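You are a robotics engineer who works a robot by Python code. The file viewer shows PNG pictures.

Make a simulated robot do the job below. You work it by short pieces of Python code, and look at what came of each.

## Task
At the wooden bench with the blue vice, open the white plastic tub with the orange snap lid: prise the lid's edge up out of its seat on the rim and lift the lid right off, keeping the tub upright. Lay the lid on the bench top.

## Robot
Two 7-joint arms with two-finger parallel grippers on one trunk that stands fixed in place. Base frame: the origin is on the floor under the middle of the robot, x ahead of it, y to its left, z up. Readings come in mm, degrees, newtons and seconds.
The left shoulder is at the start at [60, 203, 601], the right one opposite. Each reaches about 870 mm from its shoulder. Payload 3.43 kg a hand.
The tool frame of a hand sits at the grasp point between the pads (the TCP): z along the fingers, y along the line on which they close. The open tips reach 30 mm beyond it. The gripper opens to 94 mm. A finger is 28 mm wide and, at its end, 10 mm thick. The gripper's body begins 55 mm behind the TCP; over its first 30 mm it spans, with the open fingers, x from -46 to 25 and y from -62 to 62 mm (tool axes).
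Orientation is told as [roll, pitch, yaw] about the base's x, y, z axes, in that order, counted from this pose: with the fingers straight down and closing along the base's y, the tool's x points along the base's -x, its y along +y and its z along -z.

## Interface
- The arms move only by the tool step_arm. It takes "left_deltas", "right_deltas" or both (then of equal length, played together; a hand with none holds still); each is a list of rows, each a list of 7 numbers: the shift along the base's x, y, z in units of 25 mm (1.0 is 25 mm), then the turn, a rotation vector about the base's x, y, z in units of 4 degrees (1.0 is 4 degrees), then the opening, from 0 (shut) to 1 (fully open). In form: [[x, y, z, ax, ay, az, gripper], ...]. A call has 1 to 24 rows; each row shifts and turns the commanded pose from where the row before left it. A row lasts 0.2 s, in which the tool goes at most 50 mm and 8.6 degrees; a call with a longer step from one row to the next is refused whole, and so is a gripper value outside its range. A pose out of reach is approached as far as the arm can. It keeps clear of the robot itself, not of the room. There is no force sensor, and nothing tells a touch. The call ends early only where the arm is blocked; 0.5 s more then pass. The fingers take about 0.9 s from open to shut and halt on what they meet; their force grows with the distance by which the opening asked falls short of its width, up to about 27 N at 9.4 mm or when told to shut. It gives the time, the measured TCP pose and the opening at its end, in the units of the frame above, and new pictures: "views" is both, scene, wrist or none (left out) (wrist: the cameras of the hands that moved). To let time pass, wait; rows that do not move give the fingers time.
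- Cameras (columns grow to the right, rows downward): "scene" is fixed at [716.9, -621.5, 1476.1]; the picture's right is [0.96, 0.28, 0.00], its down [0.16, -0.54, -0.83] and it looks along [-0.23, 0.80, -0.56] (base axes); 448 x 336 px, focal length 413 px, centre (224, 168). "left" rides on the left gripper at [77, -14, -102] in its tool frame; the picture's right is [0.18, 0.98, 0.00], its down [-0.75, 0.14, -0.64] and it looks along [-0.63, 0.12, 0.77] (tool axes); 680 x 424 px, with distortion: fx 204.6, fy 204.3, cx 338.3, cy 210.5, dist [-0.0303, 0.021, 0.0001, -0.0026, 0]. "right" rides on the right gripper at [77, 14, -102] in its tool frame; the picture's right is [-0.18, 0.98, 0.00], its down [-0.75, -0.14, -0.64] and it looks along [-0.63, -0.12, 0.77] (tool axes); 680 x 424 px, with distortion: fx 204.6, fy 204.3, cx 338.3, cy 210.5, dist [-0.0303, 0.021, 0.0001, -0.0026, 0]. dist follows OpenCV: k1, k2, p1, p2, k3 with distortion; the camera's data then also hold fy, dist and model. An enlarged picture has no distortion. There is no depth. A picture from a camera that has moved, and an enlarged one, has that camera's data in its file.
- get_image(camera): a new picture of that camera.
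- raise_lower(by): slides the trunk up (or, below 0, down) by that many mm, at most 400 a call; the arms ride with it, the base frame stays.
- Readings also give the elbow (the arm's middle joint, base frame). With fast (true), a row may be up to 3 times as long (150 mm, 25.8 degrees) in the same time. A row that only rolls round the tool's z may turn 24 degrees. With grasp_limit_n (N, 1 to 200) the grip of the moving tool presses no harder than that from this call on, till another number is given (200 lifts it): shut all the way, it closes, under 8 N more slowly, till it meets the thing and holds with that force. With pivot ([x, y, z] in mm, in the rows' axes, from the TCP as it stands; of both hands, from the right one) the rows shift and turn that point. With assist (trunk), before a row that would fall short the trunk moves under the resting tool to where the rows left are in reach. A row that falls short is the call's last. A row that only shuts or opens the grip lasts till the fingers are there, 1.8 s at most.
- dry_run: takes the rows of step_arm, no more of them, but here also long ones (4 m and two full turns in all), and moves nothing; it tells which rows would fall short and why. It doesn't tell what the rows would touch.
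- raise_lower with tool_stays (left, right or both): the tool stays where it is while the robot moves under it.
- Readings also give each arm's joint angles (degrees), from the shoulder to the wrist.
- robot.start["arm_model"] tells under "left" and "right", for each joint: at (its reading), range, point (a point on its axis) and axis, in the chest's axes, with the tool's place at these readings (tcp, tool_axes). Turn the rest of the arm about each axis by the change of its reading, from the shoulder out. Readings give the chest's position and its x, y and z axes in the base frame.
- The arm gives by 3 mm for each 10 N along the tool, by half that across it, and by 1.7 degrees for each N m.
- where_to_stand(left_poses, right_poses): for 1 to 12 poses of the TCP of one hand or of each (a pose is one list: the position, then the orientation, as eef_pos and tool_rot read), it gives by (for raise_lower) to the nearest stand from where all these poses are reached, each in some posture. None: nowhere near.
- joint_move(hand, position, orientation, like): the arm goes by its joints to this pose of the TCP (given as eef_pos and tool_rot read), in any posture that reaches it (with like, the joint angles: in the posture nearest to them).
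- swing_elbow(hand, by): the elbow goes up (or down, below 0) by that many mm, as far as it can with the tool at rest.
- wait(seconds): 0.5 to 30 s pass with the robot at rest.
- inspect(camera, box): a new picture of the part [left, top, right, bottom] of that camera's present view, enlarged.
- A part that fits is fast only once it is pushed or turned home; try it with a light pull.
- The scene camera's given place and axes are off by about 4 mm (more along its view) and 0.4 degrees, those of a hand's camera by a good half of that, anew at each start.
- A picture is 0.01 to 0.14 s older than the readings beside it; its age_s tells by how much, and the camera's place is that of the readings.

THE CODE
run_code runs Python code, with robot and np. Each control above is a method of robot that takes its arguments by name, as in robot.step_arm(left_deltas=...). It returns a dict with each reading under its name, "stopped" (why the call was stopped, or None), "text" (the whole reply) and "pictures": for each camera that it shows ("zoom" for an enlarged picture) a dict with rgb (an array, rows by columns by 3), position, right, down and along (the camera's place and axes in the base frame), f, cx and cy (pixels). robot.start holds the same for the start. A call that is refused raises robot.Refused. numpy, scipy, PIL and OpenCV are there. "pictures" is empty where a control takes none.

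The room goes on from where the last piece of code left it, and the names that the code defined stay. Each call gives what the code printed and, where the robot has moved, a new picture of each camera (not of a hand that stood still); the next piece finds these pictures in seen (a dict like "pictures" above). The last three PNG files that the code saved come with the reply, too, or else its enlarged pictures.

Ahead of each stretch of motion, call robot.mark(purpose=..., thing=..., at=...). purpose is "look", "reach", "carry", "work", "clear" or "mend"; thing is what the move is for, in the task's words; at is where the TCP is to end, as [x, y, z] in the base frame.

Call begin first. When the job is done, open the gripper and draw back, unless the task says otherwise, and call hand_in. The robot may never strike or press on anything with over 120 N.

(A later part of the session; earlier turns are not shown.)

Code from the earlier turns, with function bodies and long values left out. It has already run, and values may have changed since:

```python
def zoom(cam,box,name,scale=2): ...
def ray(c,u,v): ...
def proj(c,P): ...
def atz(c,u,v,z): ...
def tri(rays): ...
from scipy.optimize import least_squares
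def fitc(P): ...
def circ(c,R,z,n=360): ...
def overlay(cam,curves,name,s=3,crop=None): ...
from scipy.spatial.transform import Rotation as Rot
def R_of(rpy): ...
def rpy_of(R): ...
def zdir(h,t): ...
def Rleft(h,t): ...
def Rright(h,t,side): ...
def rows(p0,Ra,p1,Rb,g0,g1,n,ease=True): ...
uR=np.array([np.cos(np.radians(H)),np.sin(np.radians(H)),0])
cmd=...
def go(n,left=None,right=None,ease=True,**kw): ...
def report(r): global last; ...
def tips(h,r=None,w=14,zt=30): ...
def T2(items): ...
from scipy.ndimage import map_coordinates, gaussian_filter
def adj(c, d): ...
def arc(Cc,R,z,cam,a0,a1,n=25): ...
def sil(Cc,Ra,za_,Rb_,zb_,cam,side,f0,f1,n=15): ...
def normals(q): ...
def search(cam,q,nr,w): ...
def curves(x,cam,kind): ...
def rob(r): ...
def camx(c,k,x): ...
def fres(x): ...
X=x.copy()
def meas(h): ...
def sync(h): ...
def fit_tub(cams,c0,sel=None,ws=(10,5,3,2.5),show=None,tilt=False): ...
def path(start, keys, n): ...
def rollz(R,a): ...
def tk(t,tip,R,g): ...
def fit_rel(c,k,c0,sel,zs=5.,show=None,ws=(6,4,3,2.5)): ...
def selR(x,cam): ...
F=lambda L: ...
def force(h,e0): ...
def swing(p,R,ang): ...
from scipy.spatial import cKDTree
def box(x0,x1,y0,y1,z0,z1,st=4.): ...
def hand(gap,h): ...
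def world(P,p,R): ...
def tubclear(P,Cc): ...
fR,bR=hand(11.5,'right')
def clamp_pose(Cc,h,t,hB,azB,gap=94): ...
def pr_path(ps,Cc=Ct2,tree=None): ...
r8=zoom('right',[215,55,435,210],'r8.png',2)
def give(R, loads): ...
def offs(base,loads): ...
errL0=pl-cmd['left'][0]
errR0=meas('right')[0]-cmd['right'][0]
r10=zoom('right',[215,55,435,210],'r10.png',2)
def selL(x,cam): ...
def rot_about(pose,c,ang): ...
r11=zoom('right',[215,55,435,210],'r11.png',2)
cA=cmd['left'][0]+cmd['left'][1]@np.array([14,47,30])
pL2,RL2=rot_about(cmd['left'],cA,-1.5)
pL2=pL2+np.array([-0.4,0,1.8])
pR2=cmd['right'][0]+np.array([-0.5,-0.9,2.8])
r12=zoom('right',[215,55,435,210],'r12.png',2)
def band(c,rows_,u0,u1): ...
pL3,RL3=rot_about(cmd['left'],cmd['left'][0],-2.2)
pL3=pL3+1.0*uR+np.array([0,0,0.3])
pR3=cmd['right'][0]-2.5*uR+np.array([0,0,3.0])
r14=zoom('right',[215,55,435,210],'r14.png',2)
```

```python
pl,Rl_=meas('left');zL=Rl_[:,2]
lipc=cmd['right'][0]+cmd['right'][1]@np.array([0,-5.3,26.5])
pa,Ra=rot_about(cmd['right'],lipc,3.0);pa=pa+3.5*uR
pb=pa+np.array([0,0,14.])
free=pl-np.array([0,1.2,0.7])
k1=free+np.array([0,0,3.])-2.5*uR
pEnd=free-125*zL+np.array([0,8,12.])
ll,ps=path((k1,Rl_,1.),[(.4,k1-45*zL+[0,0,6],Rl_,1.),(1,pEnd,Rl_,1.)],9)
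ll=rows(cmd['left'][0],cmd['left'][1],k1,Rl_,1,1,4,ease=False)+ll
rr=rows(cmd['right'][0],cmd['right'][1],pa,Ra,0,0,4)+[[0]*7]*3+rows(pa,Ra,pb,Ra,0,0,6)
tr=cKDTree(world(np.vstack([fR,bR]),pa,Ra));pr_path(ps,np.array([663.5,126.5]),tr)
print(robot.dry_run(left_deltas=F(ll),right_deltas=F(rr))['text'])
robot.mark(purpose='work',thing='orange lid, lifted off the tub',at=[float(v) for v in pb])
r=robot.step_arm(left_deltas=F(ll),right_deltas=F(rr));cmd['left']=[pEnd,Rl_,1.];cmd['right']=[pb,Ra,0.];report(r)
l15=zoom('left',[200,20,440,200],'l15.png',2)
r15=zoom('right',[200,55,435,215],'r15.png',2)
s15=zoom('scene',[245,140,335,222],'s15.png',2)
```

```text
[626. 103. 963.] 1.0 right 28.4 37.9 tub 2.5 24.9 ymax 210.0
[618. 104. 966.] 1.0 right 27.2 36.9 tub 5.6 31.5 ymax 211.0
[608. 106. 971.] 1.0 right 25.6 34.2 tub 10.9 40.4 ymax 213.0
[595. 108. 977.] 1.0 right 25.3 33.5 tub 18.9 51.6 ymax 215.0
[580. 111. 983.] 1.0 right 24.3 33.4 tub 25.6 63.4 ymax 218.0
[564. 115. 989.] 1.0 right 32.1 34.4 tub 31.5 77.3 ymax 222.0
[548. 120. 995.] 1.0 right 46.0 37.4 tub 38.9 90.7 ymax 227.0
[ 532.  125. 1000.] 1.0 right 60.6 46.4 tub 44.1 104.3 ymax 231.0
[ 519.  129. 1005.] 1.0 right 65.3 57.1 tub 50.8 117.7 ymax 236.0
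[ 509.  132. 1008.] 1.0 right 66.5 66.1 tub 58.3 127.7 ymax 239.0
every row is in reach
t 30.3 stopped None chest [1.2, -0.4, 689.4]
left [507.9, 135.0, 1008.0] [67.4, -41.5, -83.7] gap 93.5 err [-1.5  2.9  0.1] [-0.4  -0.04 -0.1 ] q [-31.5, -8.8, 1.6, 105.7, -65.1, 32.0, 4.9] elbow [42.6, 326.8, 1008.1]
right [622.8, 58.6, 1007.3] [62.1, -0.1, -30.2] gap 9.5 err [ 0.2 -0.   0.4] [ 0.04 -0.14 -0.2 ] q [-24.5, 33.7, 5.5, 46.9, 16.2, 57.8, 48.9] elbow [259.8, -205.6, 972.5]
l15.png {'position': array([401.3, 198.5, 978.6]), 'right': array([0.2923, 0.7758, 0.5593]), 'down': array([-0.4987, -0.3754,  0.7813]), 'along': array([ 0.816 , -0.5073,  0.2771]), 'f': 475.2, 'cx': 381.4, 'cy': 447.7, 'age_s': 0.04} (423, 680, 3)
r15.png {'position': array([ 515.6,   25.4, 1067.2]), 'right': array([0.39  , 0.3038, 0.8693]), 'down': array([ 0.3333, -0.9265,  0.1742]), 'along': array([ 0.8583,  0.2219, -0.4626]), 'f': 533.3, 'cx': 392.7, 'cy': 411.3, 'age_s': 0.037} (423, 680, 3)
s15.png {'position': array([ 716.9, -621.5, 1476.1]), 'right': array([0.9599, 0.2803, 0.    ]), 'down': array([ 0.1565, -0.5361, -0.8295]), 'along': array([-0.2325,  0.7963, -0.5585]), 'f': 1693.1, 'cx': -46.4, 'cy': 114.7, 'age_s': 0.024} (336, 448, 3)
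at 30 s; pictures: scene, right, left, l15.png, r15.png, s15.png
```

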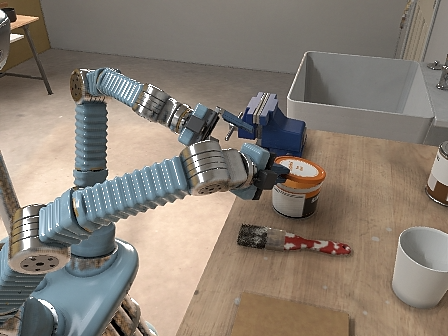

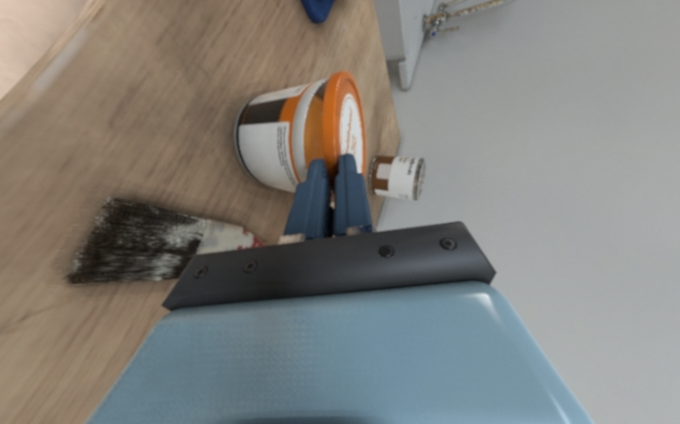

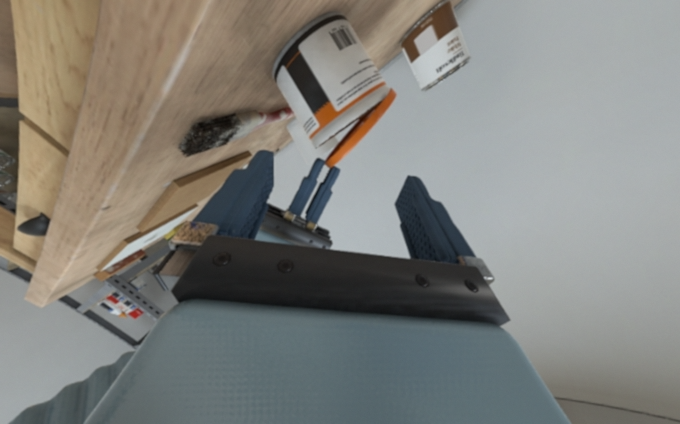

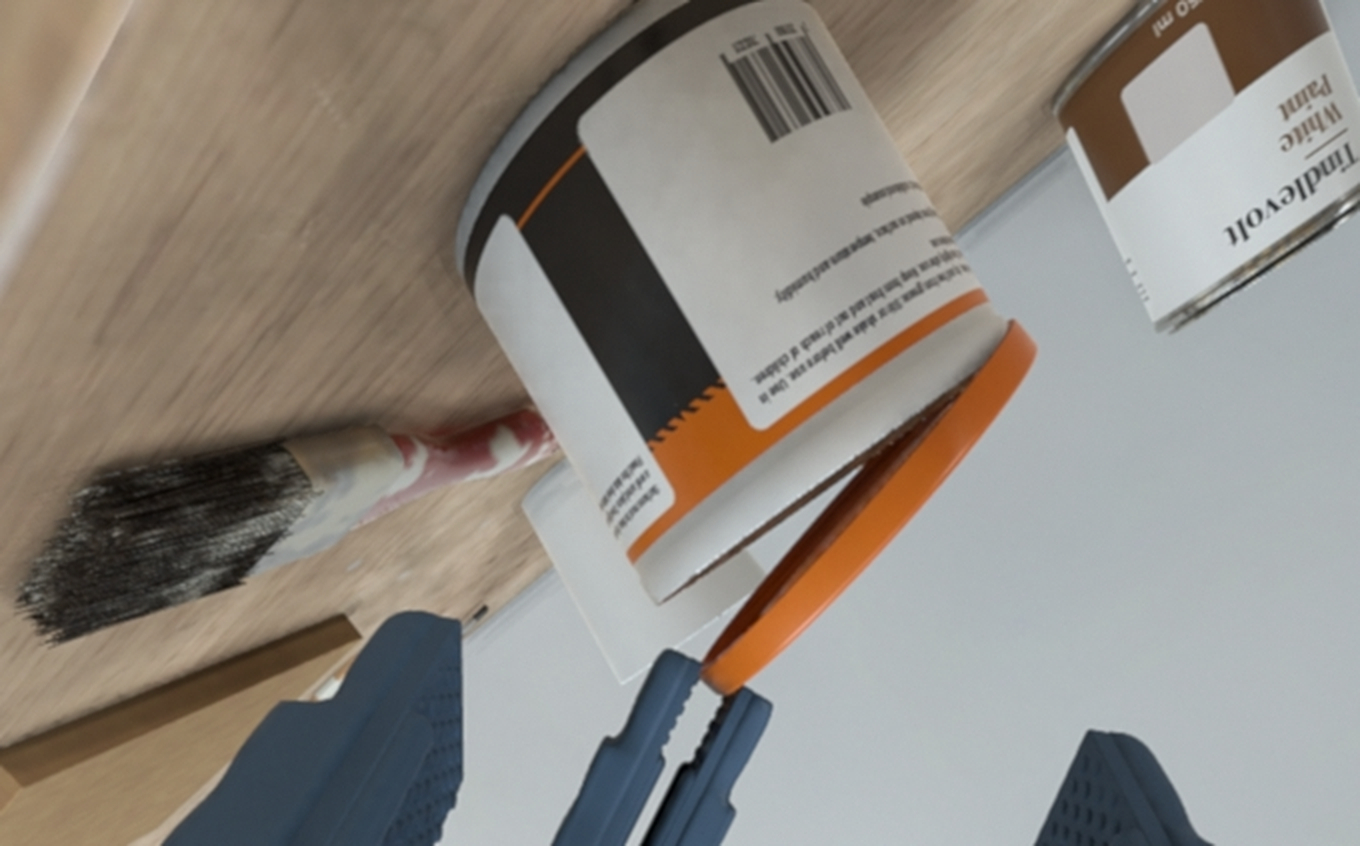

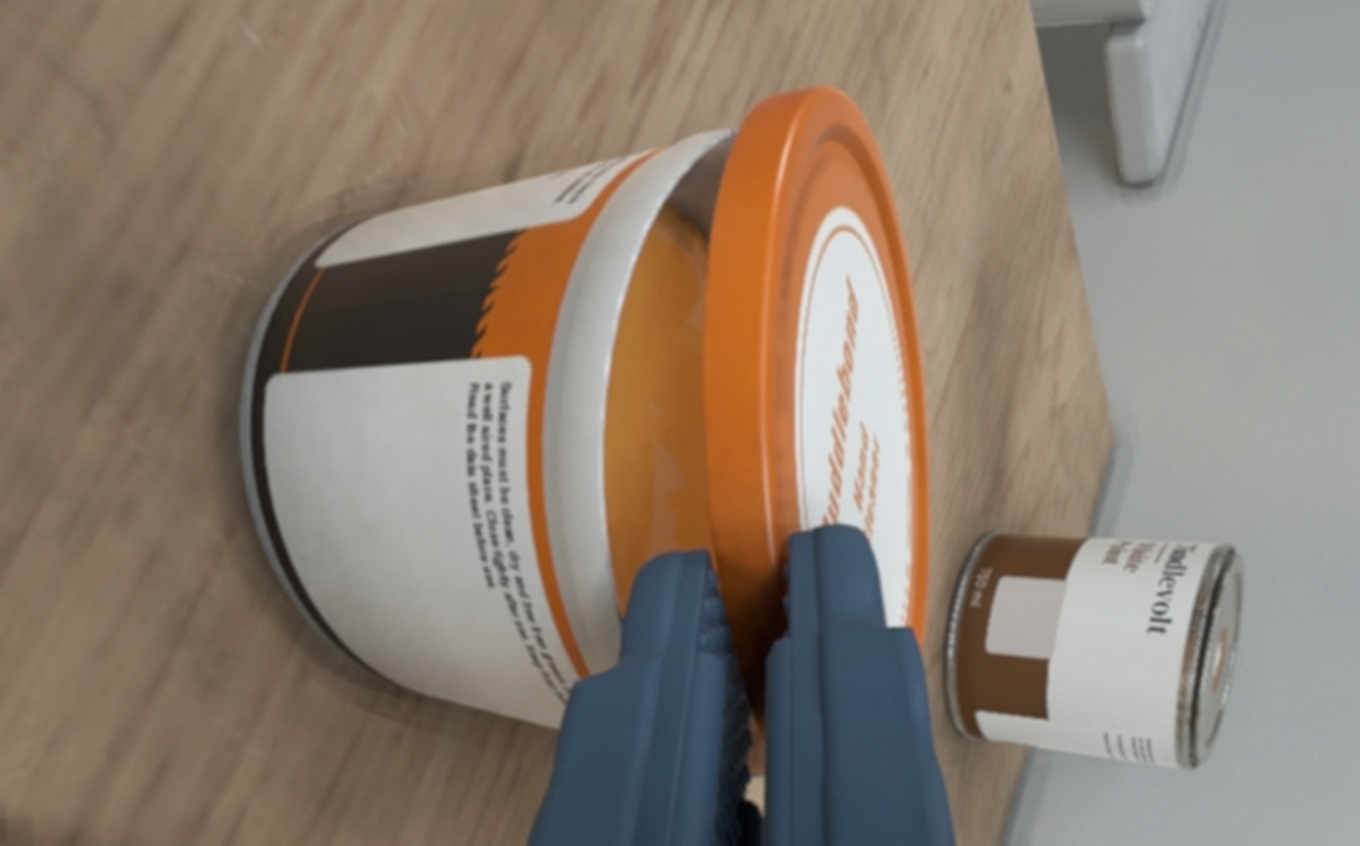

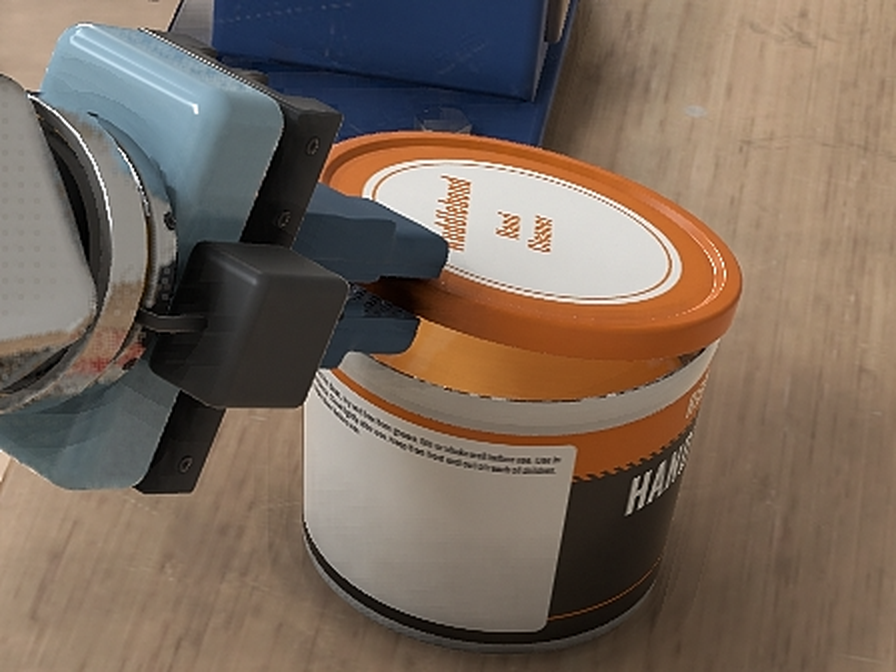

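```python
l16=zoom('left',[300,135,360,185],'l16.png',2)
r16=zoom('right',[295,135,375,195],'r16.png',2)
l17=zoom('left',[345,70,415,130],'l17.png',2)
```

```text
l16.png {'position': array([401.3, 198.5, 978.6]), 'right': array([0.2923, 0.7758, 0.5593]), 'down': array([-0.4987, -0.3754,  0.7813]), 'along': array([ 0.816 , -0.5073,  0.2771]), 'f': 1716.7, 'cx': 409.1, 'cy': 637.6, 'age_s': 0.04} (423, 680, 3)
r16.png {'position': array([ 515.6,   25.4, 1067.2]), 'right': array([0.39  , 0.3038, 0.8693]), 'down': array([ 0.3333, -0.9265,  0.1742]), 'along': array([ 0.8583,  0.2219, -0.4626]), 'f': 1431.8, 'cx': 362.2, 'cy': 531.8, 'age_s': 0.037} (423, 680, 3)
l17.png {'position': array([401.3, 198.5, 978.6]), 'right': array([0.2923, 0.7758, 0.5593]), 'down': array([-0.4987, -0.3754,  0.7813]), 'along': array([ 0.816 , -0.5073,  0.2771]), 'f': 1406.8, 'cx': 48.1, 'cy': 980.4, 'age_s': 0.04} (423, 680, 3)
at 30 s; pictures: l16.png, r16.png, l17.png
```

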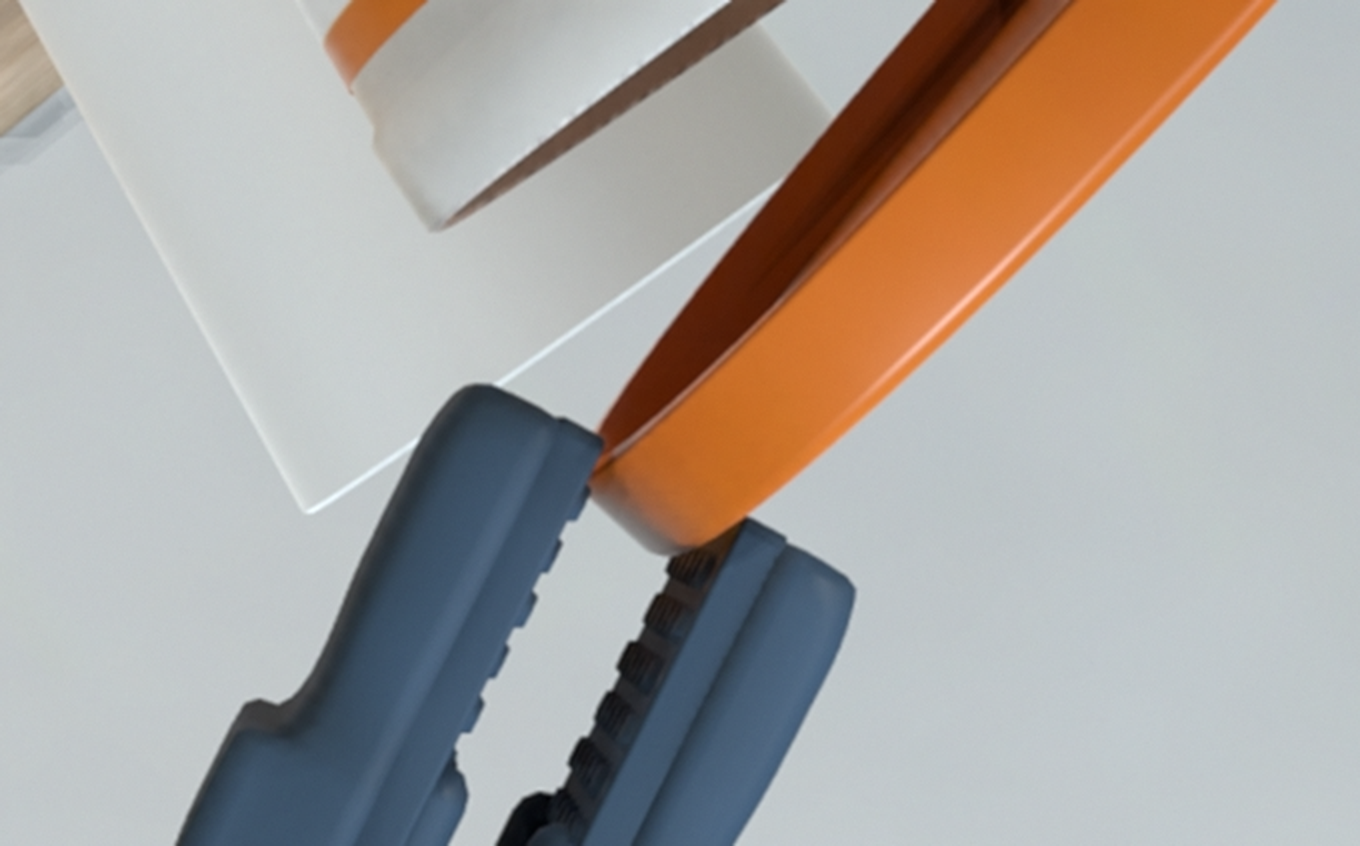

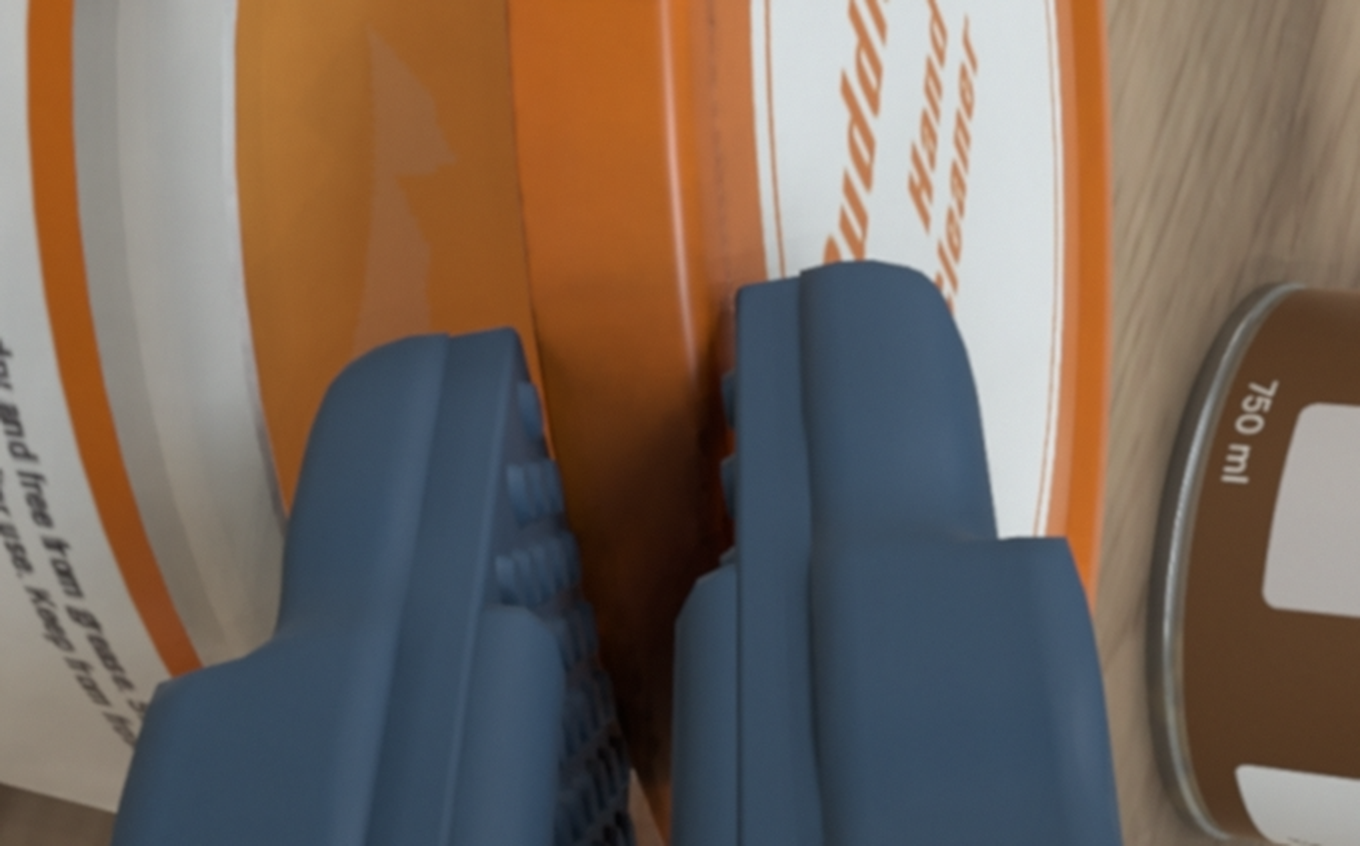

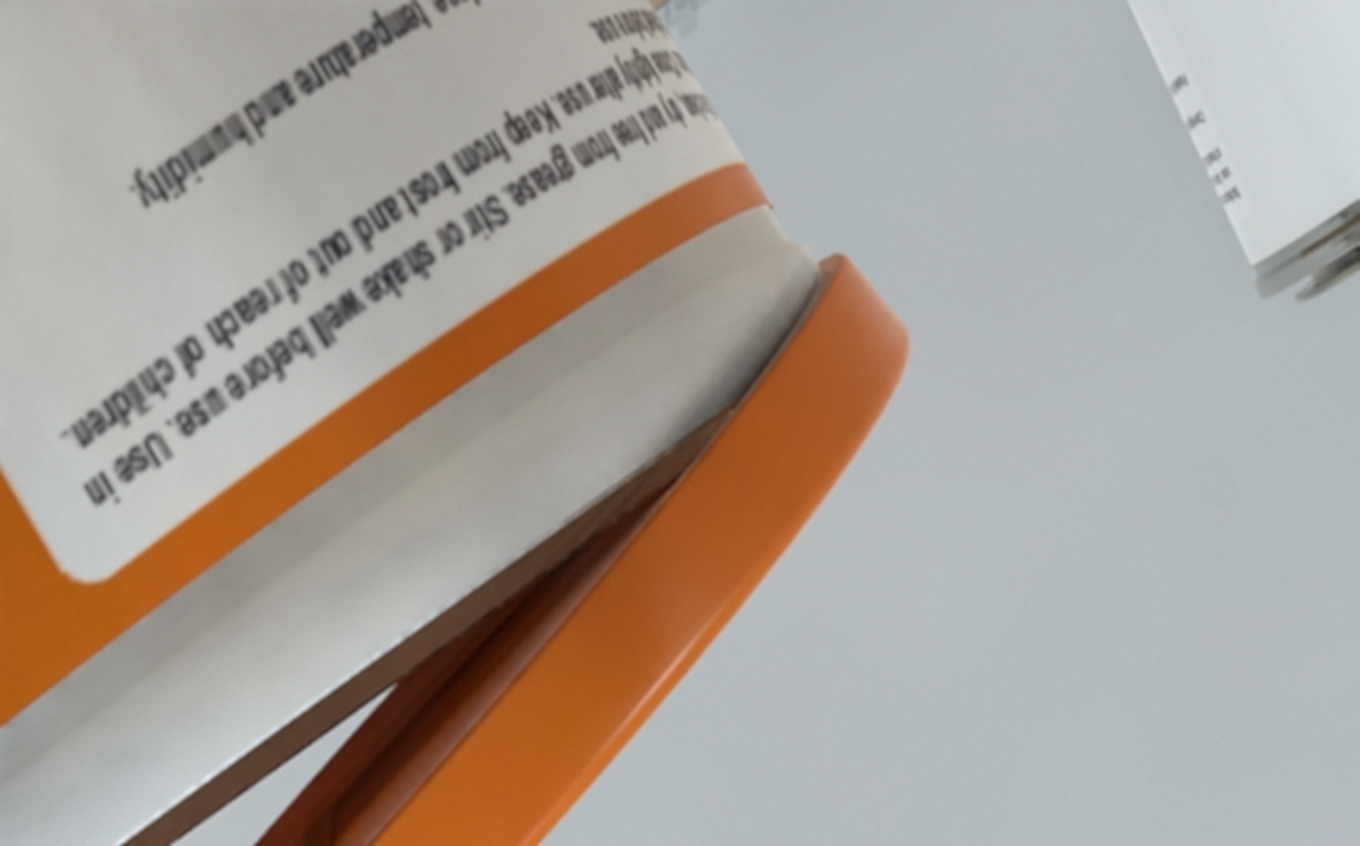

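```python
lipc=cmd['right'][0]+cmd['right'][1]@np.array([0,-4.7,26.3])
pa,Ra=rot_about(cmd['right'],lipc,-15.0);pa=pa+1.5*uR+np.array([0,0,16.])
robot.mark(purpose='carry',thing='orange lid',at=[float(v) for v in pa])
r=go(7,right=(pa,Ra,None))
l18=zoom('left',[270,60,430,200],'l18.png',2)
r18=zoom('right',[200,55,435,215],'r18.png',2)
s18=zoom('scene',[245,135,335,222],'s18.png',2)
```

```text
t 32.2 stopped None chest [1.2, -0.5, 689.4]
left [508.3, 134.9, 1008.0] [67.4, -41.4, -83.5] gap 93.5 err [-1.1  2.8  0.1] [-0.3  -0.03  0.1 ] q [-31.5, -8.8, 1.6, 105.6, -65.0, 32.0, 4.9] elbow [46.8, 329.8, 1011.8]
right [622.3, 55.5, 1016.6] [77.1, 0.2, -30.2] gap 9.4 err [ 0.7 -1.3 -0.3] [ 0.19  0.12 -0.2 ] q [-15.0, 27.4, 15.9, 64.1, 31.0, 38.5, 33.1] elbow [238.8, -244.8, 982.2]
l18.png {'position': array([401.6, 198.4, 978.7]), 'right': array([0.2921, 0.7762, 0.5589]), 'down': array([-0.4979, -0.3756,  0.7817]), 'along': array([ 0.8166, -0.5066,  0.2768]), 'f': 608.6, 'cx': 302.9, 'cy': 454.5, 'age_s': 0.017} (423, 680, 3)
r18.png {'position': array([ 507.9,   12.2, 1053.8]), 'right': array([0.2711, 0.0958, 0.9578]), 'down': array([ 0.3214, -0.9469,  0.0038]), 'along': array([ 0.9073,  0.3067, -0.2876]), 'f': 533.3, 'cx': 392.7, 'cy': 411.3, 'age_s': 0.047} (423, 680, 3)
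s18.png {'position': array([ 716.9, -621.5, 1476.1]), 'right': array([0.9599, 0.2803, 0.    ]), 'down': array([ 0.1565, -0.5361, -0.8295]), 'along': array([-0.2325,  0.7963, -0.5585]), 'f': 1595.8, 'cx': -30.9, 'cy': 127.4, 'age_s': 0.035} (336, 448, 3)
at 32 s; pictures: scene, right, l18.png, r18.png, s18.png
```

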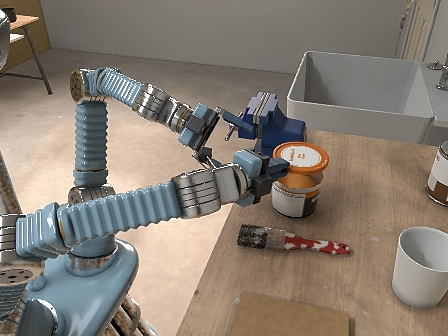

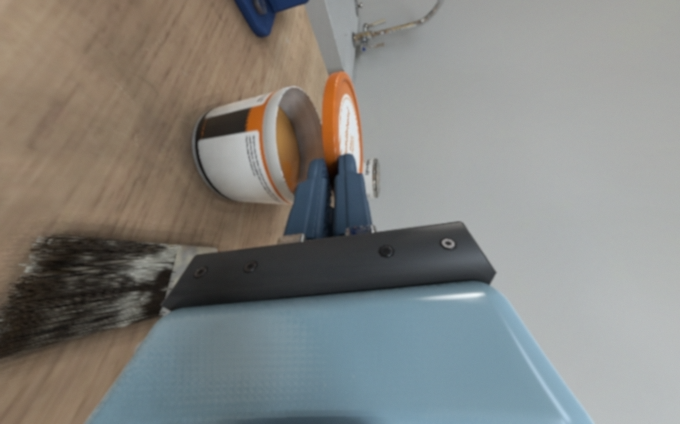

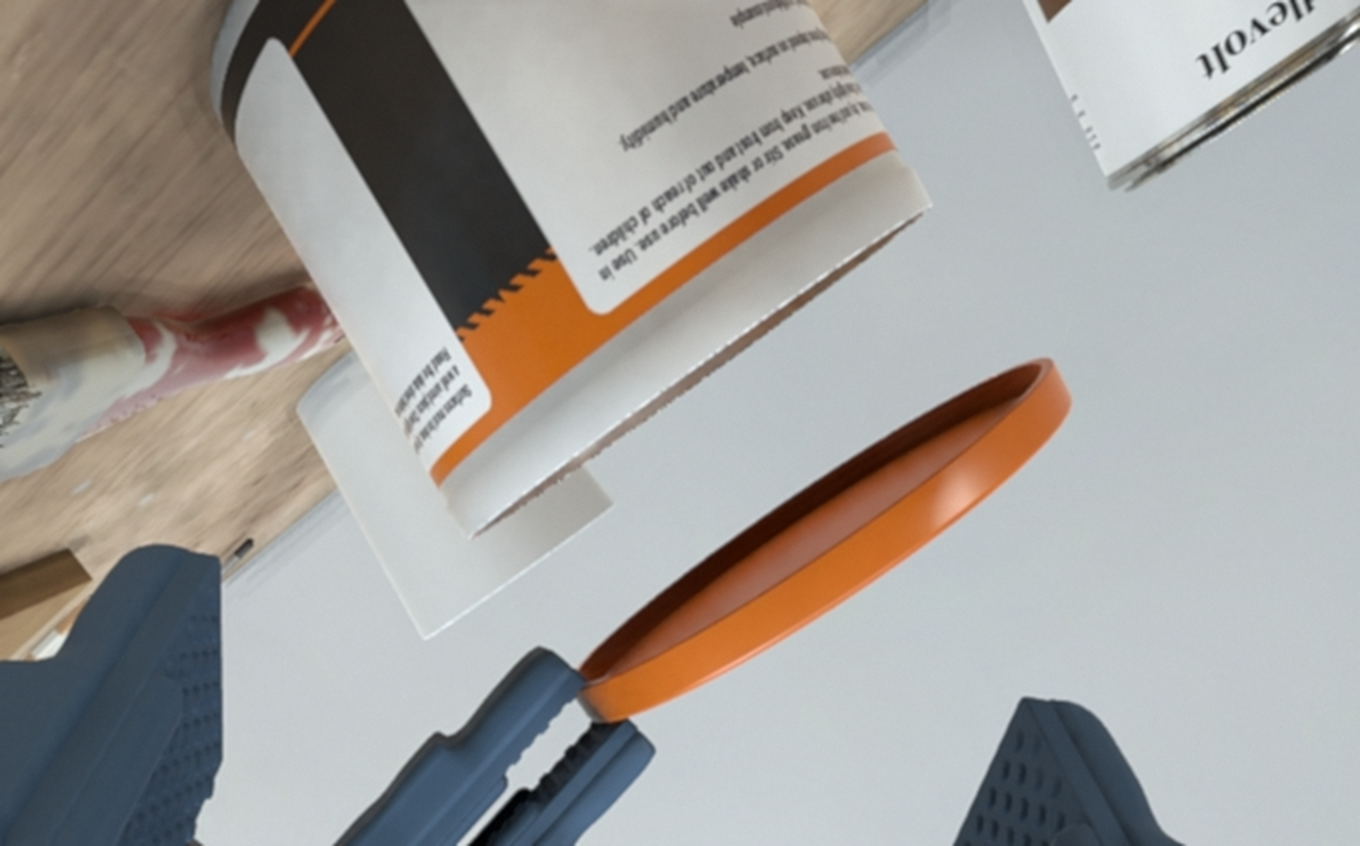

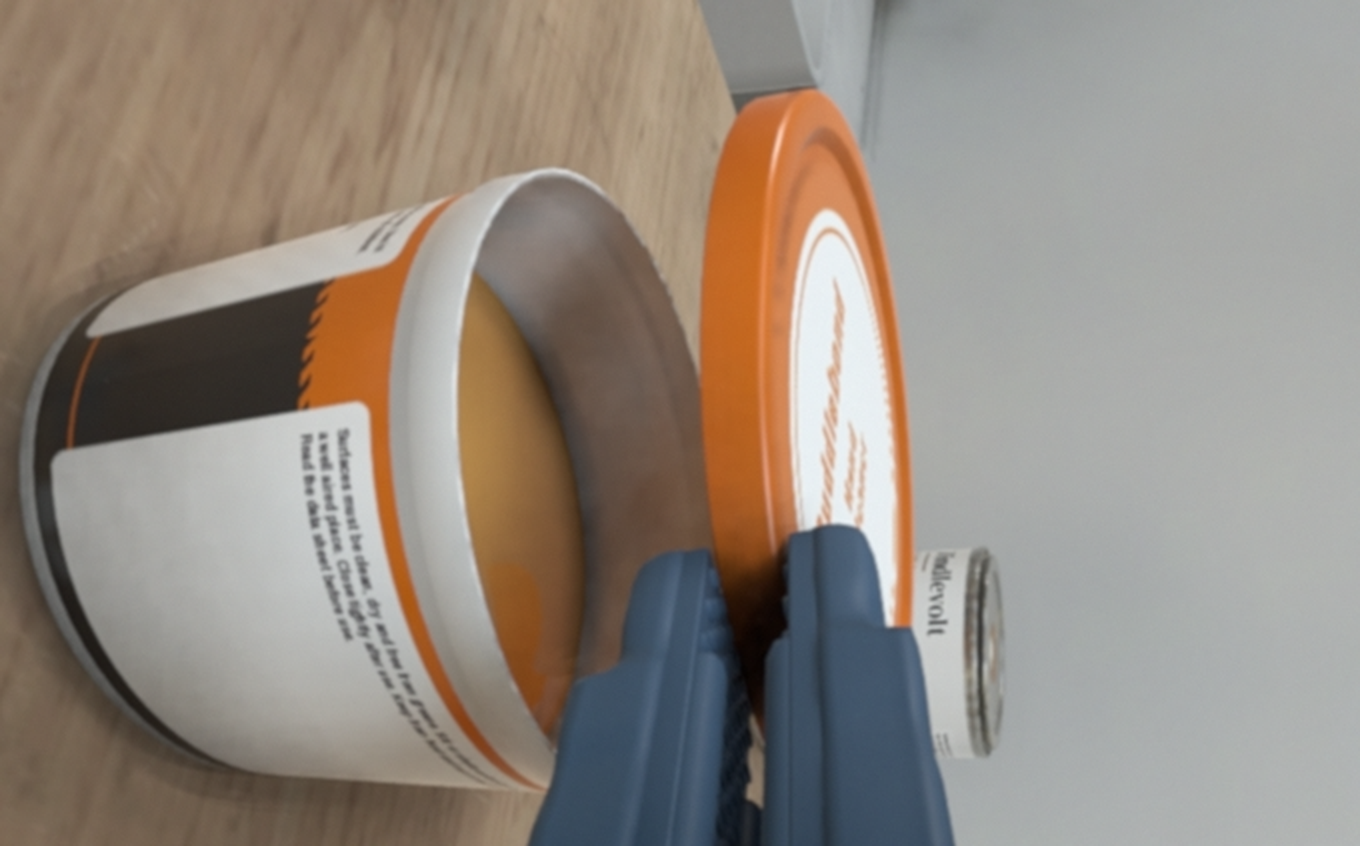

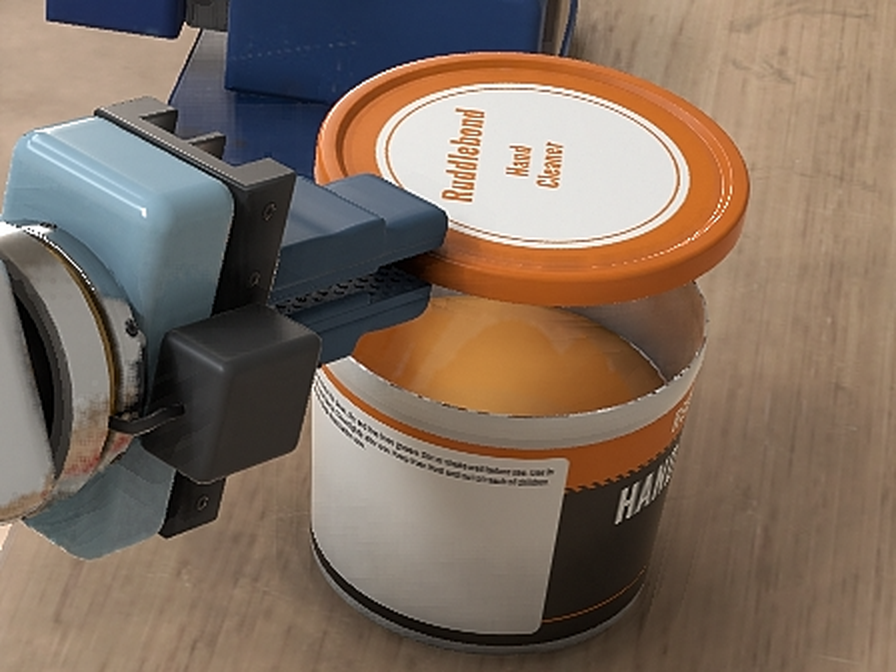

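```python
def lid_fit(c,k,p0,show=None,ws=(6,4,3,2.5),rd=None):
    # lid pose in right tool frame: lip point (x,y,z), pitch, roll
    ca=camx(c,k,X);pt,Rt=meas('right');pt=pt+X[35:38]
    def frame(p):
        Q=Rot.from_euler('xz',[-p[3],p[4]],degrees=True).as_matrix()
        fw,up=Rt@Q@[0,0,1.],Rt@Q@[0,1.,0];lip=pt+Rt@p[:3]
        return lip+X[5]*fw,fw,np.cross(up,fw),up
    def cur(p):
        c0,fw,lf,up=frame(p);o=ca['position']-c0;b=np.arctan2(o@lf,o@fw)
        def a(R,h,a0,a1,n=25):
            t=b+np.radians(np.linspace(a0,a1,n));return c0+h*up+R*(np.cos(t)[:,None]*fw+np.sin(t)[:,None]*lf)
        return [a(X[5],0,-60,20),a(X[8],X[7]-X[6],140,270),a(X[9],X[10]-X[6],-190,20,40)]
    p=np.array(p0,float)
    for w in ws:
        obs=[]
        for P in cur(p):
            q=proj(ca,P);nr=normals(q);obs.append((search(c,q,nr,w),nr))
        res=lambda p:rob(np.concatenate([((proj(ca,P)-o)*nr).sum(1) for P,(o,nr) in zip(cur(p),obs)]))
        p=least_squares(res,p).x
    if show: overlay(ca,[(np.vstack([np.linspace(P[i],P[i+1],5) for i in range(len(P)-1)]),(0,255,0)) for P in cur(p)],show,2)
    return p,frame(p),np.median(np.abs(res(p)))
lp,fr,er=lid_fit(r18,'right',[0.5,-4.7,26,14,0],show='h.png');print(lp.round(2),[np.round(v,3) for v in fr],er)
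sb=zoom('scene',[225,215,375,325],'sb.png',3)
sbc=camx(sb,'scene',X)
cur_=[]
for y in range(-200,41,20): cur_.append((np.c_[np.linspace(540,840,150),np.full(150,y),np.full(150,880.3)],(0,0,255) if y%100 else (255,0,0)))
for x_ in range(540,841,20): cur_.append((np.c_[np.full(120,x_),np.linspace(-200,40,120),np.full(120,880.3)],(0,0,255) if x_%100 else (255,0,0)))
cur_.append((circ([730,-76],58,880.3,900),(0,255,0)))
overlay(sbc,cur_,'grid.png',3)
```

```text
[ 0.41 -4.31 27.77 12.1  -0.08] [array([ 663.98 ,  127.603, 1005.111]), array([ 0.503,  0.864, -0.014]), array([-0.864,  0.503,  0.002]), array([0.009, 0.011, 1.   ])] 0.3418460792896453
sb.png {'position': array([ 716.9, -621.5, 1476.1]), 'right': array([0.9599, 0.2803, 0.    ]), 'down': array([ 0.1565, -0.5361, -0.8295]), 'along': array([-0.2325,  0.7963, -0.5585]), 'f': 1234.1, 'cx': -3.0, 'cy': -136.6, 'age_s': 0.035} (336, 448, 3)
at 32 s; pictures: h.png, sb.png, grid.png
```

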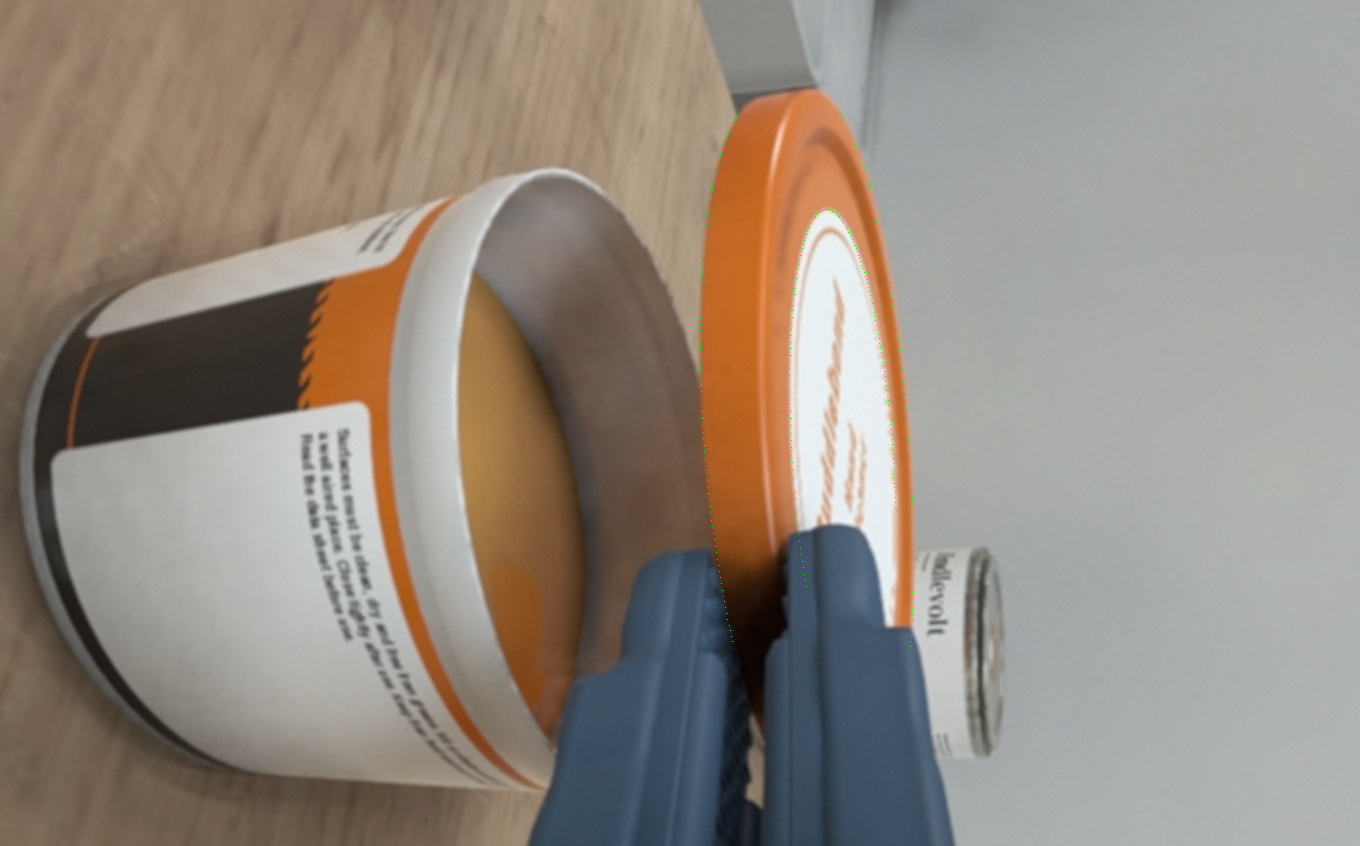

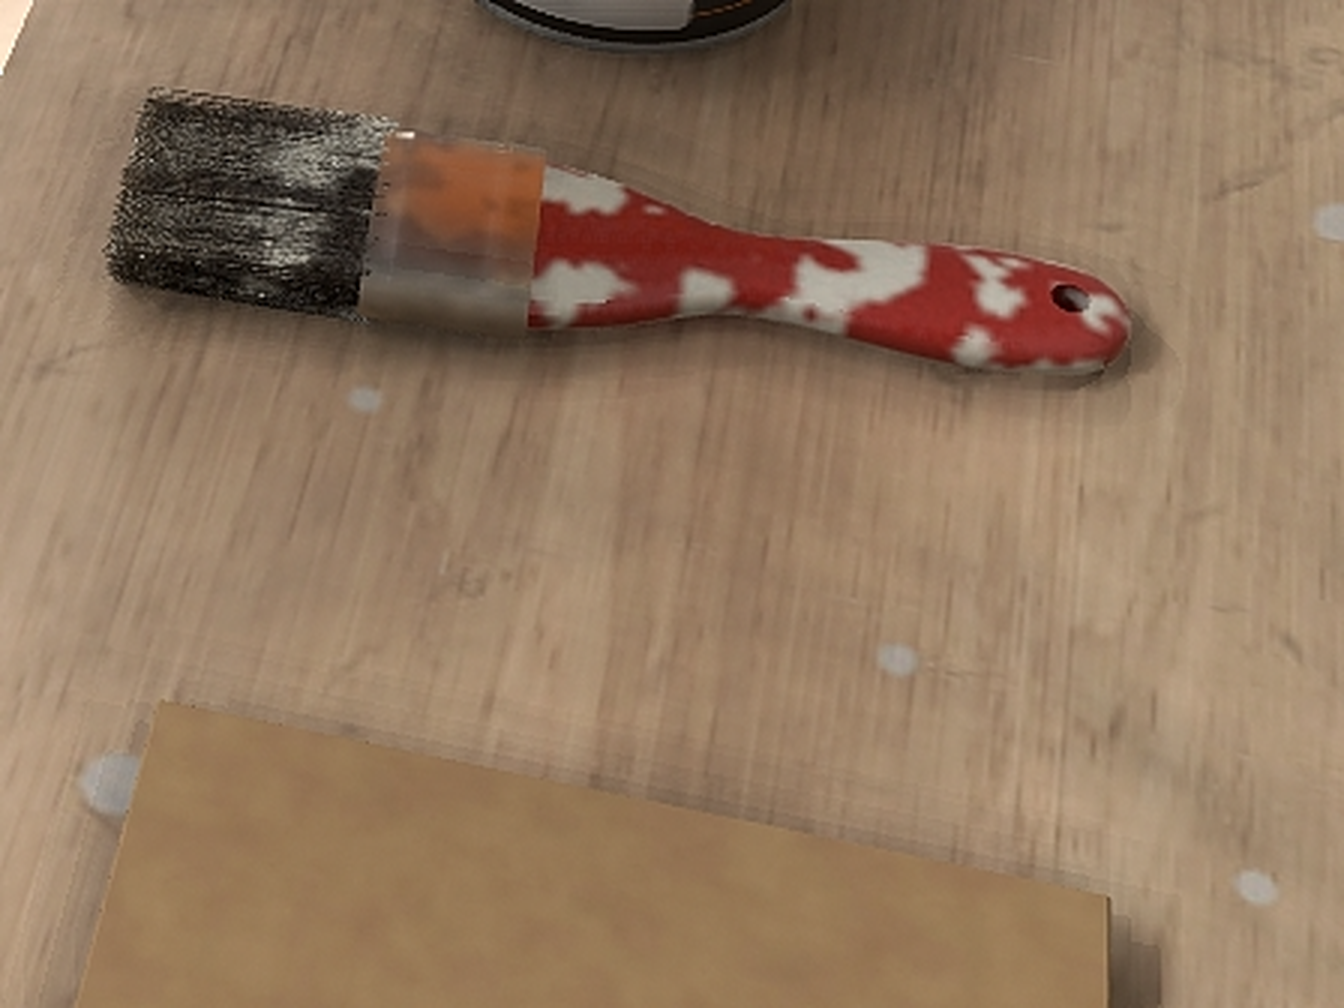

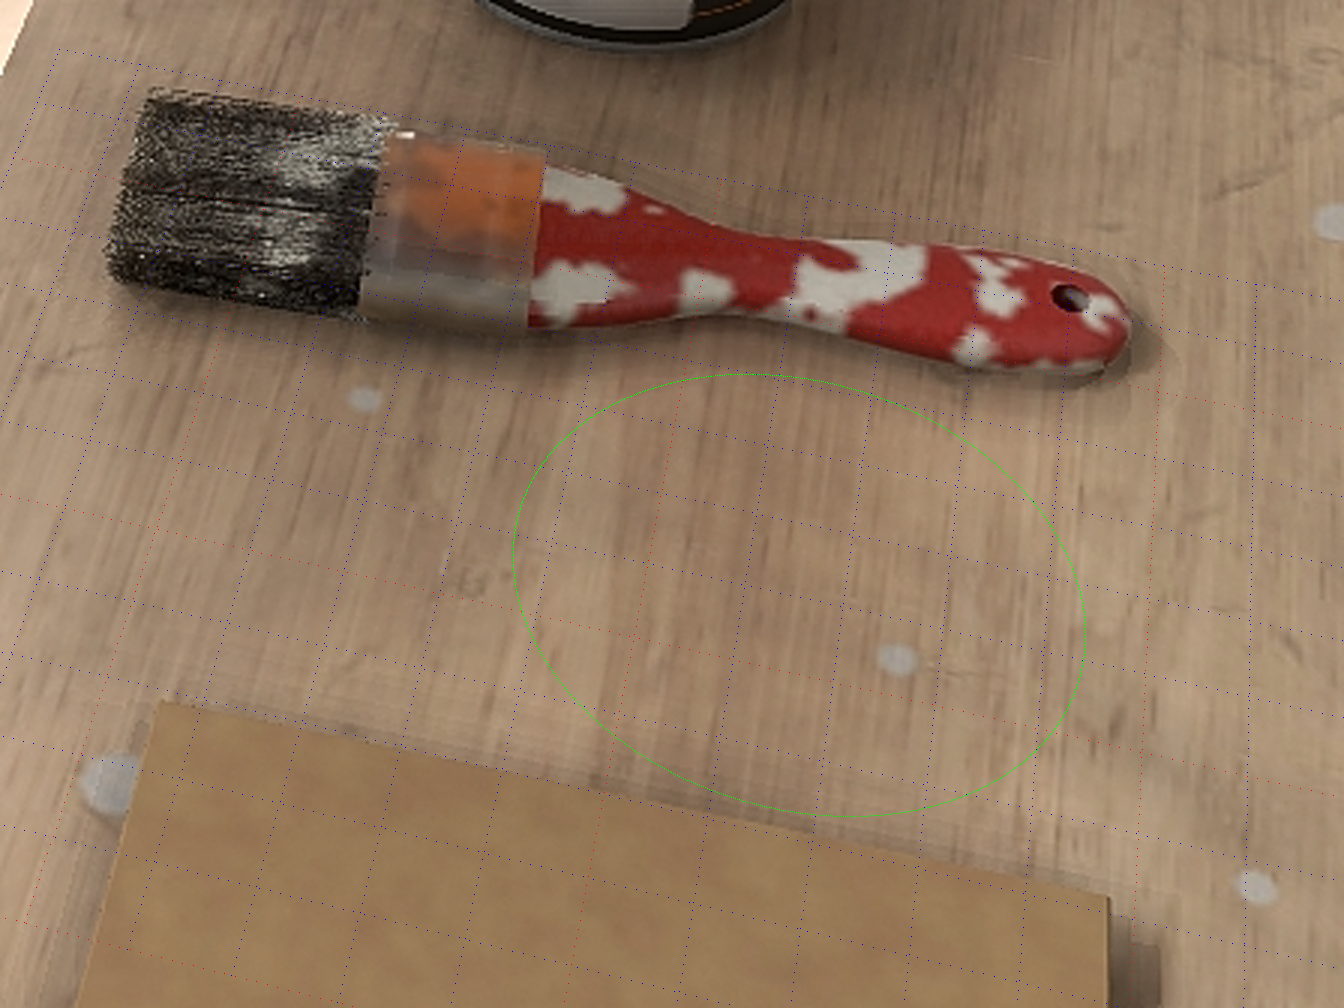

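```python
def lid_pose(center,h,th,rel,lipT=(0.4,-4.5,27.6)):
    R=Rright(h,th,1);fw=zdir(h,th-rel)
    return np.array(center,float)-57.9*fw-R@np.array(lipT),R
zB=880.6
pM,RM=lid_pose([712,8,998],33,15,12)
pH,RH=lid_pose([735,-80,zB+9+57.9*np.sin(np.radians(11))],8,23,12)
sync('right')
rw,ps=path(cmd['right'],[(.5,pM,RM,0.),(1,pH,RH,0.)],15)
Ctub=np.array([664,127.])
for p,R,g in ps:
    fw=R@[0,np.sin(np.radians(12)),np.cos(np.radians(12))];c0=p+R@[0.4,-4.5,27.6]+57.9*fw
    a=np.linspace(0,2*np.pi,60);L=c0+57.9*(np.cos(a)[:,None]*fw+np.sin(a)[:,None]*R[:,0])
    f,b=hand(9.4,'right');W=world(np.vstack([f,b]),p,R)
    print(c0.round(),'lid-tub',tubclear(L,Ctub).min().round(),'lid low',L[:,2].min().round(),'hand-tub',tubclear(W,Ctub).min().round(),'hand low',W[W[:,0]>524,2].min().round())
print(robot.dry_run(right_deltas=rw)['text'])
robot.mark(purpose='carry',thing='orange lid',at=[float(v) for v in pH])
r=robot.step_arm(right_deltas=rw);cmd['right']=[pH,RH,0.];report(r)
r19=zoom('right',[200,55,435,215],'r19.png',2)
s19=zoom('scene',[225,205,385,325],'s19.png',3)
```

```text
[ 664.  128. 1005.] lid-tub 31.0 lid low 1004.0 hand-tub 23.0 hand low 975.0
[ 669.  118. 1006.] lid-tub 32.0 lid low 1005.0 hand-tub 25.0 hand low 977.0
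[ 675.  104. 1008.] lid-tub 34.0 lid low 1007.0 hand-tub 27.0 hand low 978.0
[ 681.   89. 1009.] lid-tub 35.0 lid low 1008.0 hand-tub 29.0 hand low 980.0
[ 688.   72. 1010.] lid-tub 36.0 lid low 1009.0 hand-tub 34.0 hand low 981.0
[ 695.   54. 1009.] lid-tub 35.0 lid low 1008.0 hand-tub 46.0 hand low 981.0
[ 702.   35. 1007.] lid-tub 32.0 lid low 1005.0 hand-tub 56.0 hand low 980.0
[ 709.   17. 1002.] lid-tub 28.0 lid low 999.0 hand-tub 70.0 hand low 976.0
[715.  -0. 993.] lid-tub 23.0 lid low 990.0 hand-tub 84.0 hand low 970.0
[720. -16. 982.] lid-tub 39.0 lid low 977.0 hand-tub 97.0 hand low 961.0
[724. -31. 968.] lid-tub 53.0 lid low 962.0 hand-tub 108.0 hand low 950.0
[728. -43. 953.] lid-tub 67.0 lid low 946.0 hand-tub 112.0 hand low 938.0
[730. -55. 937.] lid-tub 82.0 lid low 929.0 hand-tub 108.0 hand low 926.0
[732. -65. 923.] lid-tub 94.0 lid low 914.0 hand-tub 104.0 hand low 915.0
[734. -73. 911.] lid-tub 103.0 lid low 901.0 hand-tub 101.0 hand low 905.0
[735. -80. 901.] lid-tub 111.0 lid low 890.0 hand-tub 99.0 hand low 897.0
every row is in reach
t 35.6 stopped None chest [1.1, -0.5, 689.4]
left [508.3, 135.0, 1008.0] [67.4, -41.4, -83.5] gap 93.5 err [-1.1  2.9  0.1] [-0.3  -0.03  0.1 ] q [-31.5, -8.7, 1.6, 105.6, -65.0, 32.0, 4.9] elbow [46.8, 329.8, 1011.8]
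right [653.6, -90.9, 925.8] [67.1, -0.1, -81.8] gap 9.0 err [-1.8  0.7 -0.8] [-0.08 -0.11  0.2 ] q [-64.6, 23.5, -53.9, 89.1, -16.8, 14.4, 107.2] elbow [154.8, -185.1, 1022.9]
r19.png {'position': array([556.9, -27.5, 979.4]), 'right': array([ 0.4056, -0.1251,  0.9054]), 'down': array([-0.5316, -0.8381,  0.1224]), 'along': array([ 0.7435, -0.5309, -0.4065]), 'f': 533.3, 'cx': 392.7, 'cy': 411.3, 'age_s': 0.052} (423, 680, 3)
s19.png {'position': array([ 716.9, -621.5, 1476.1]), 'right': array([0.9599, 0.2803, 0.    ]), 'down': array([ 0.1565, -0.5361, -0.8295]), 'along': array([-0.2325,  0.7963, -0.5585]), 'f': 1156.9, 'cx': -2.8, 'cy': -103.6, 'age_s': 0.039} (336, 448, 3)
at 36 s; pictures: scene, right, r19.png, s19.png
```

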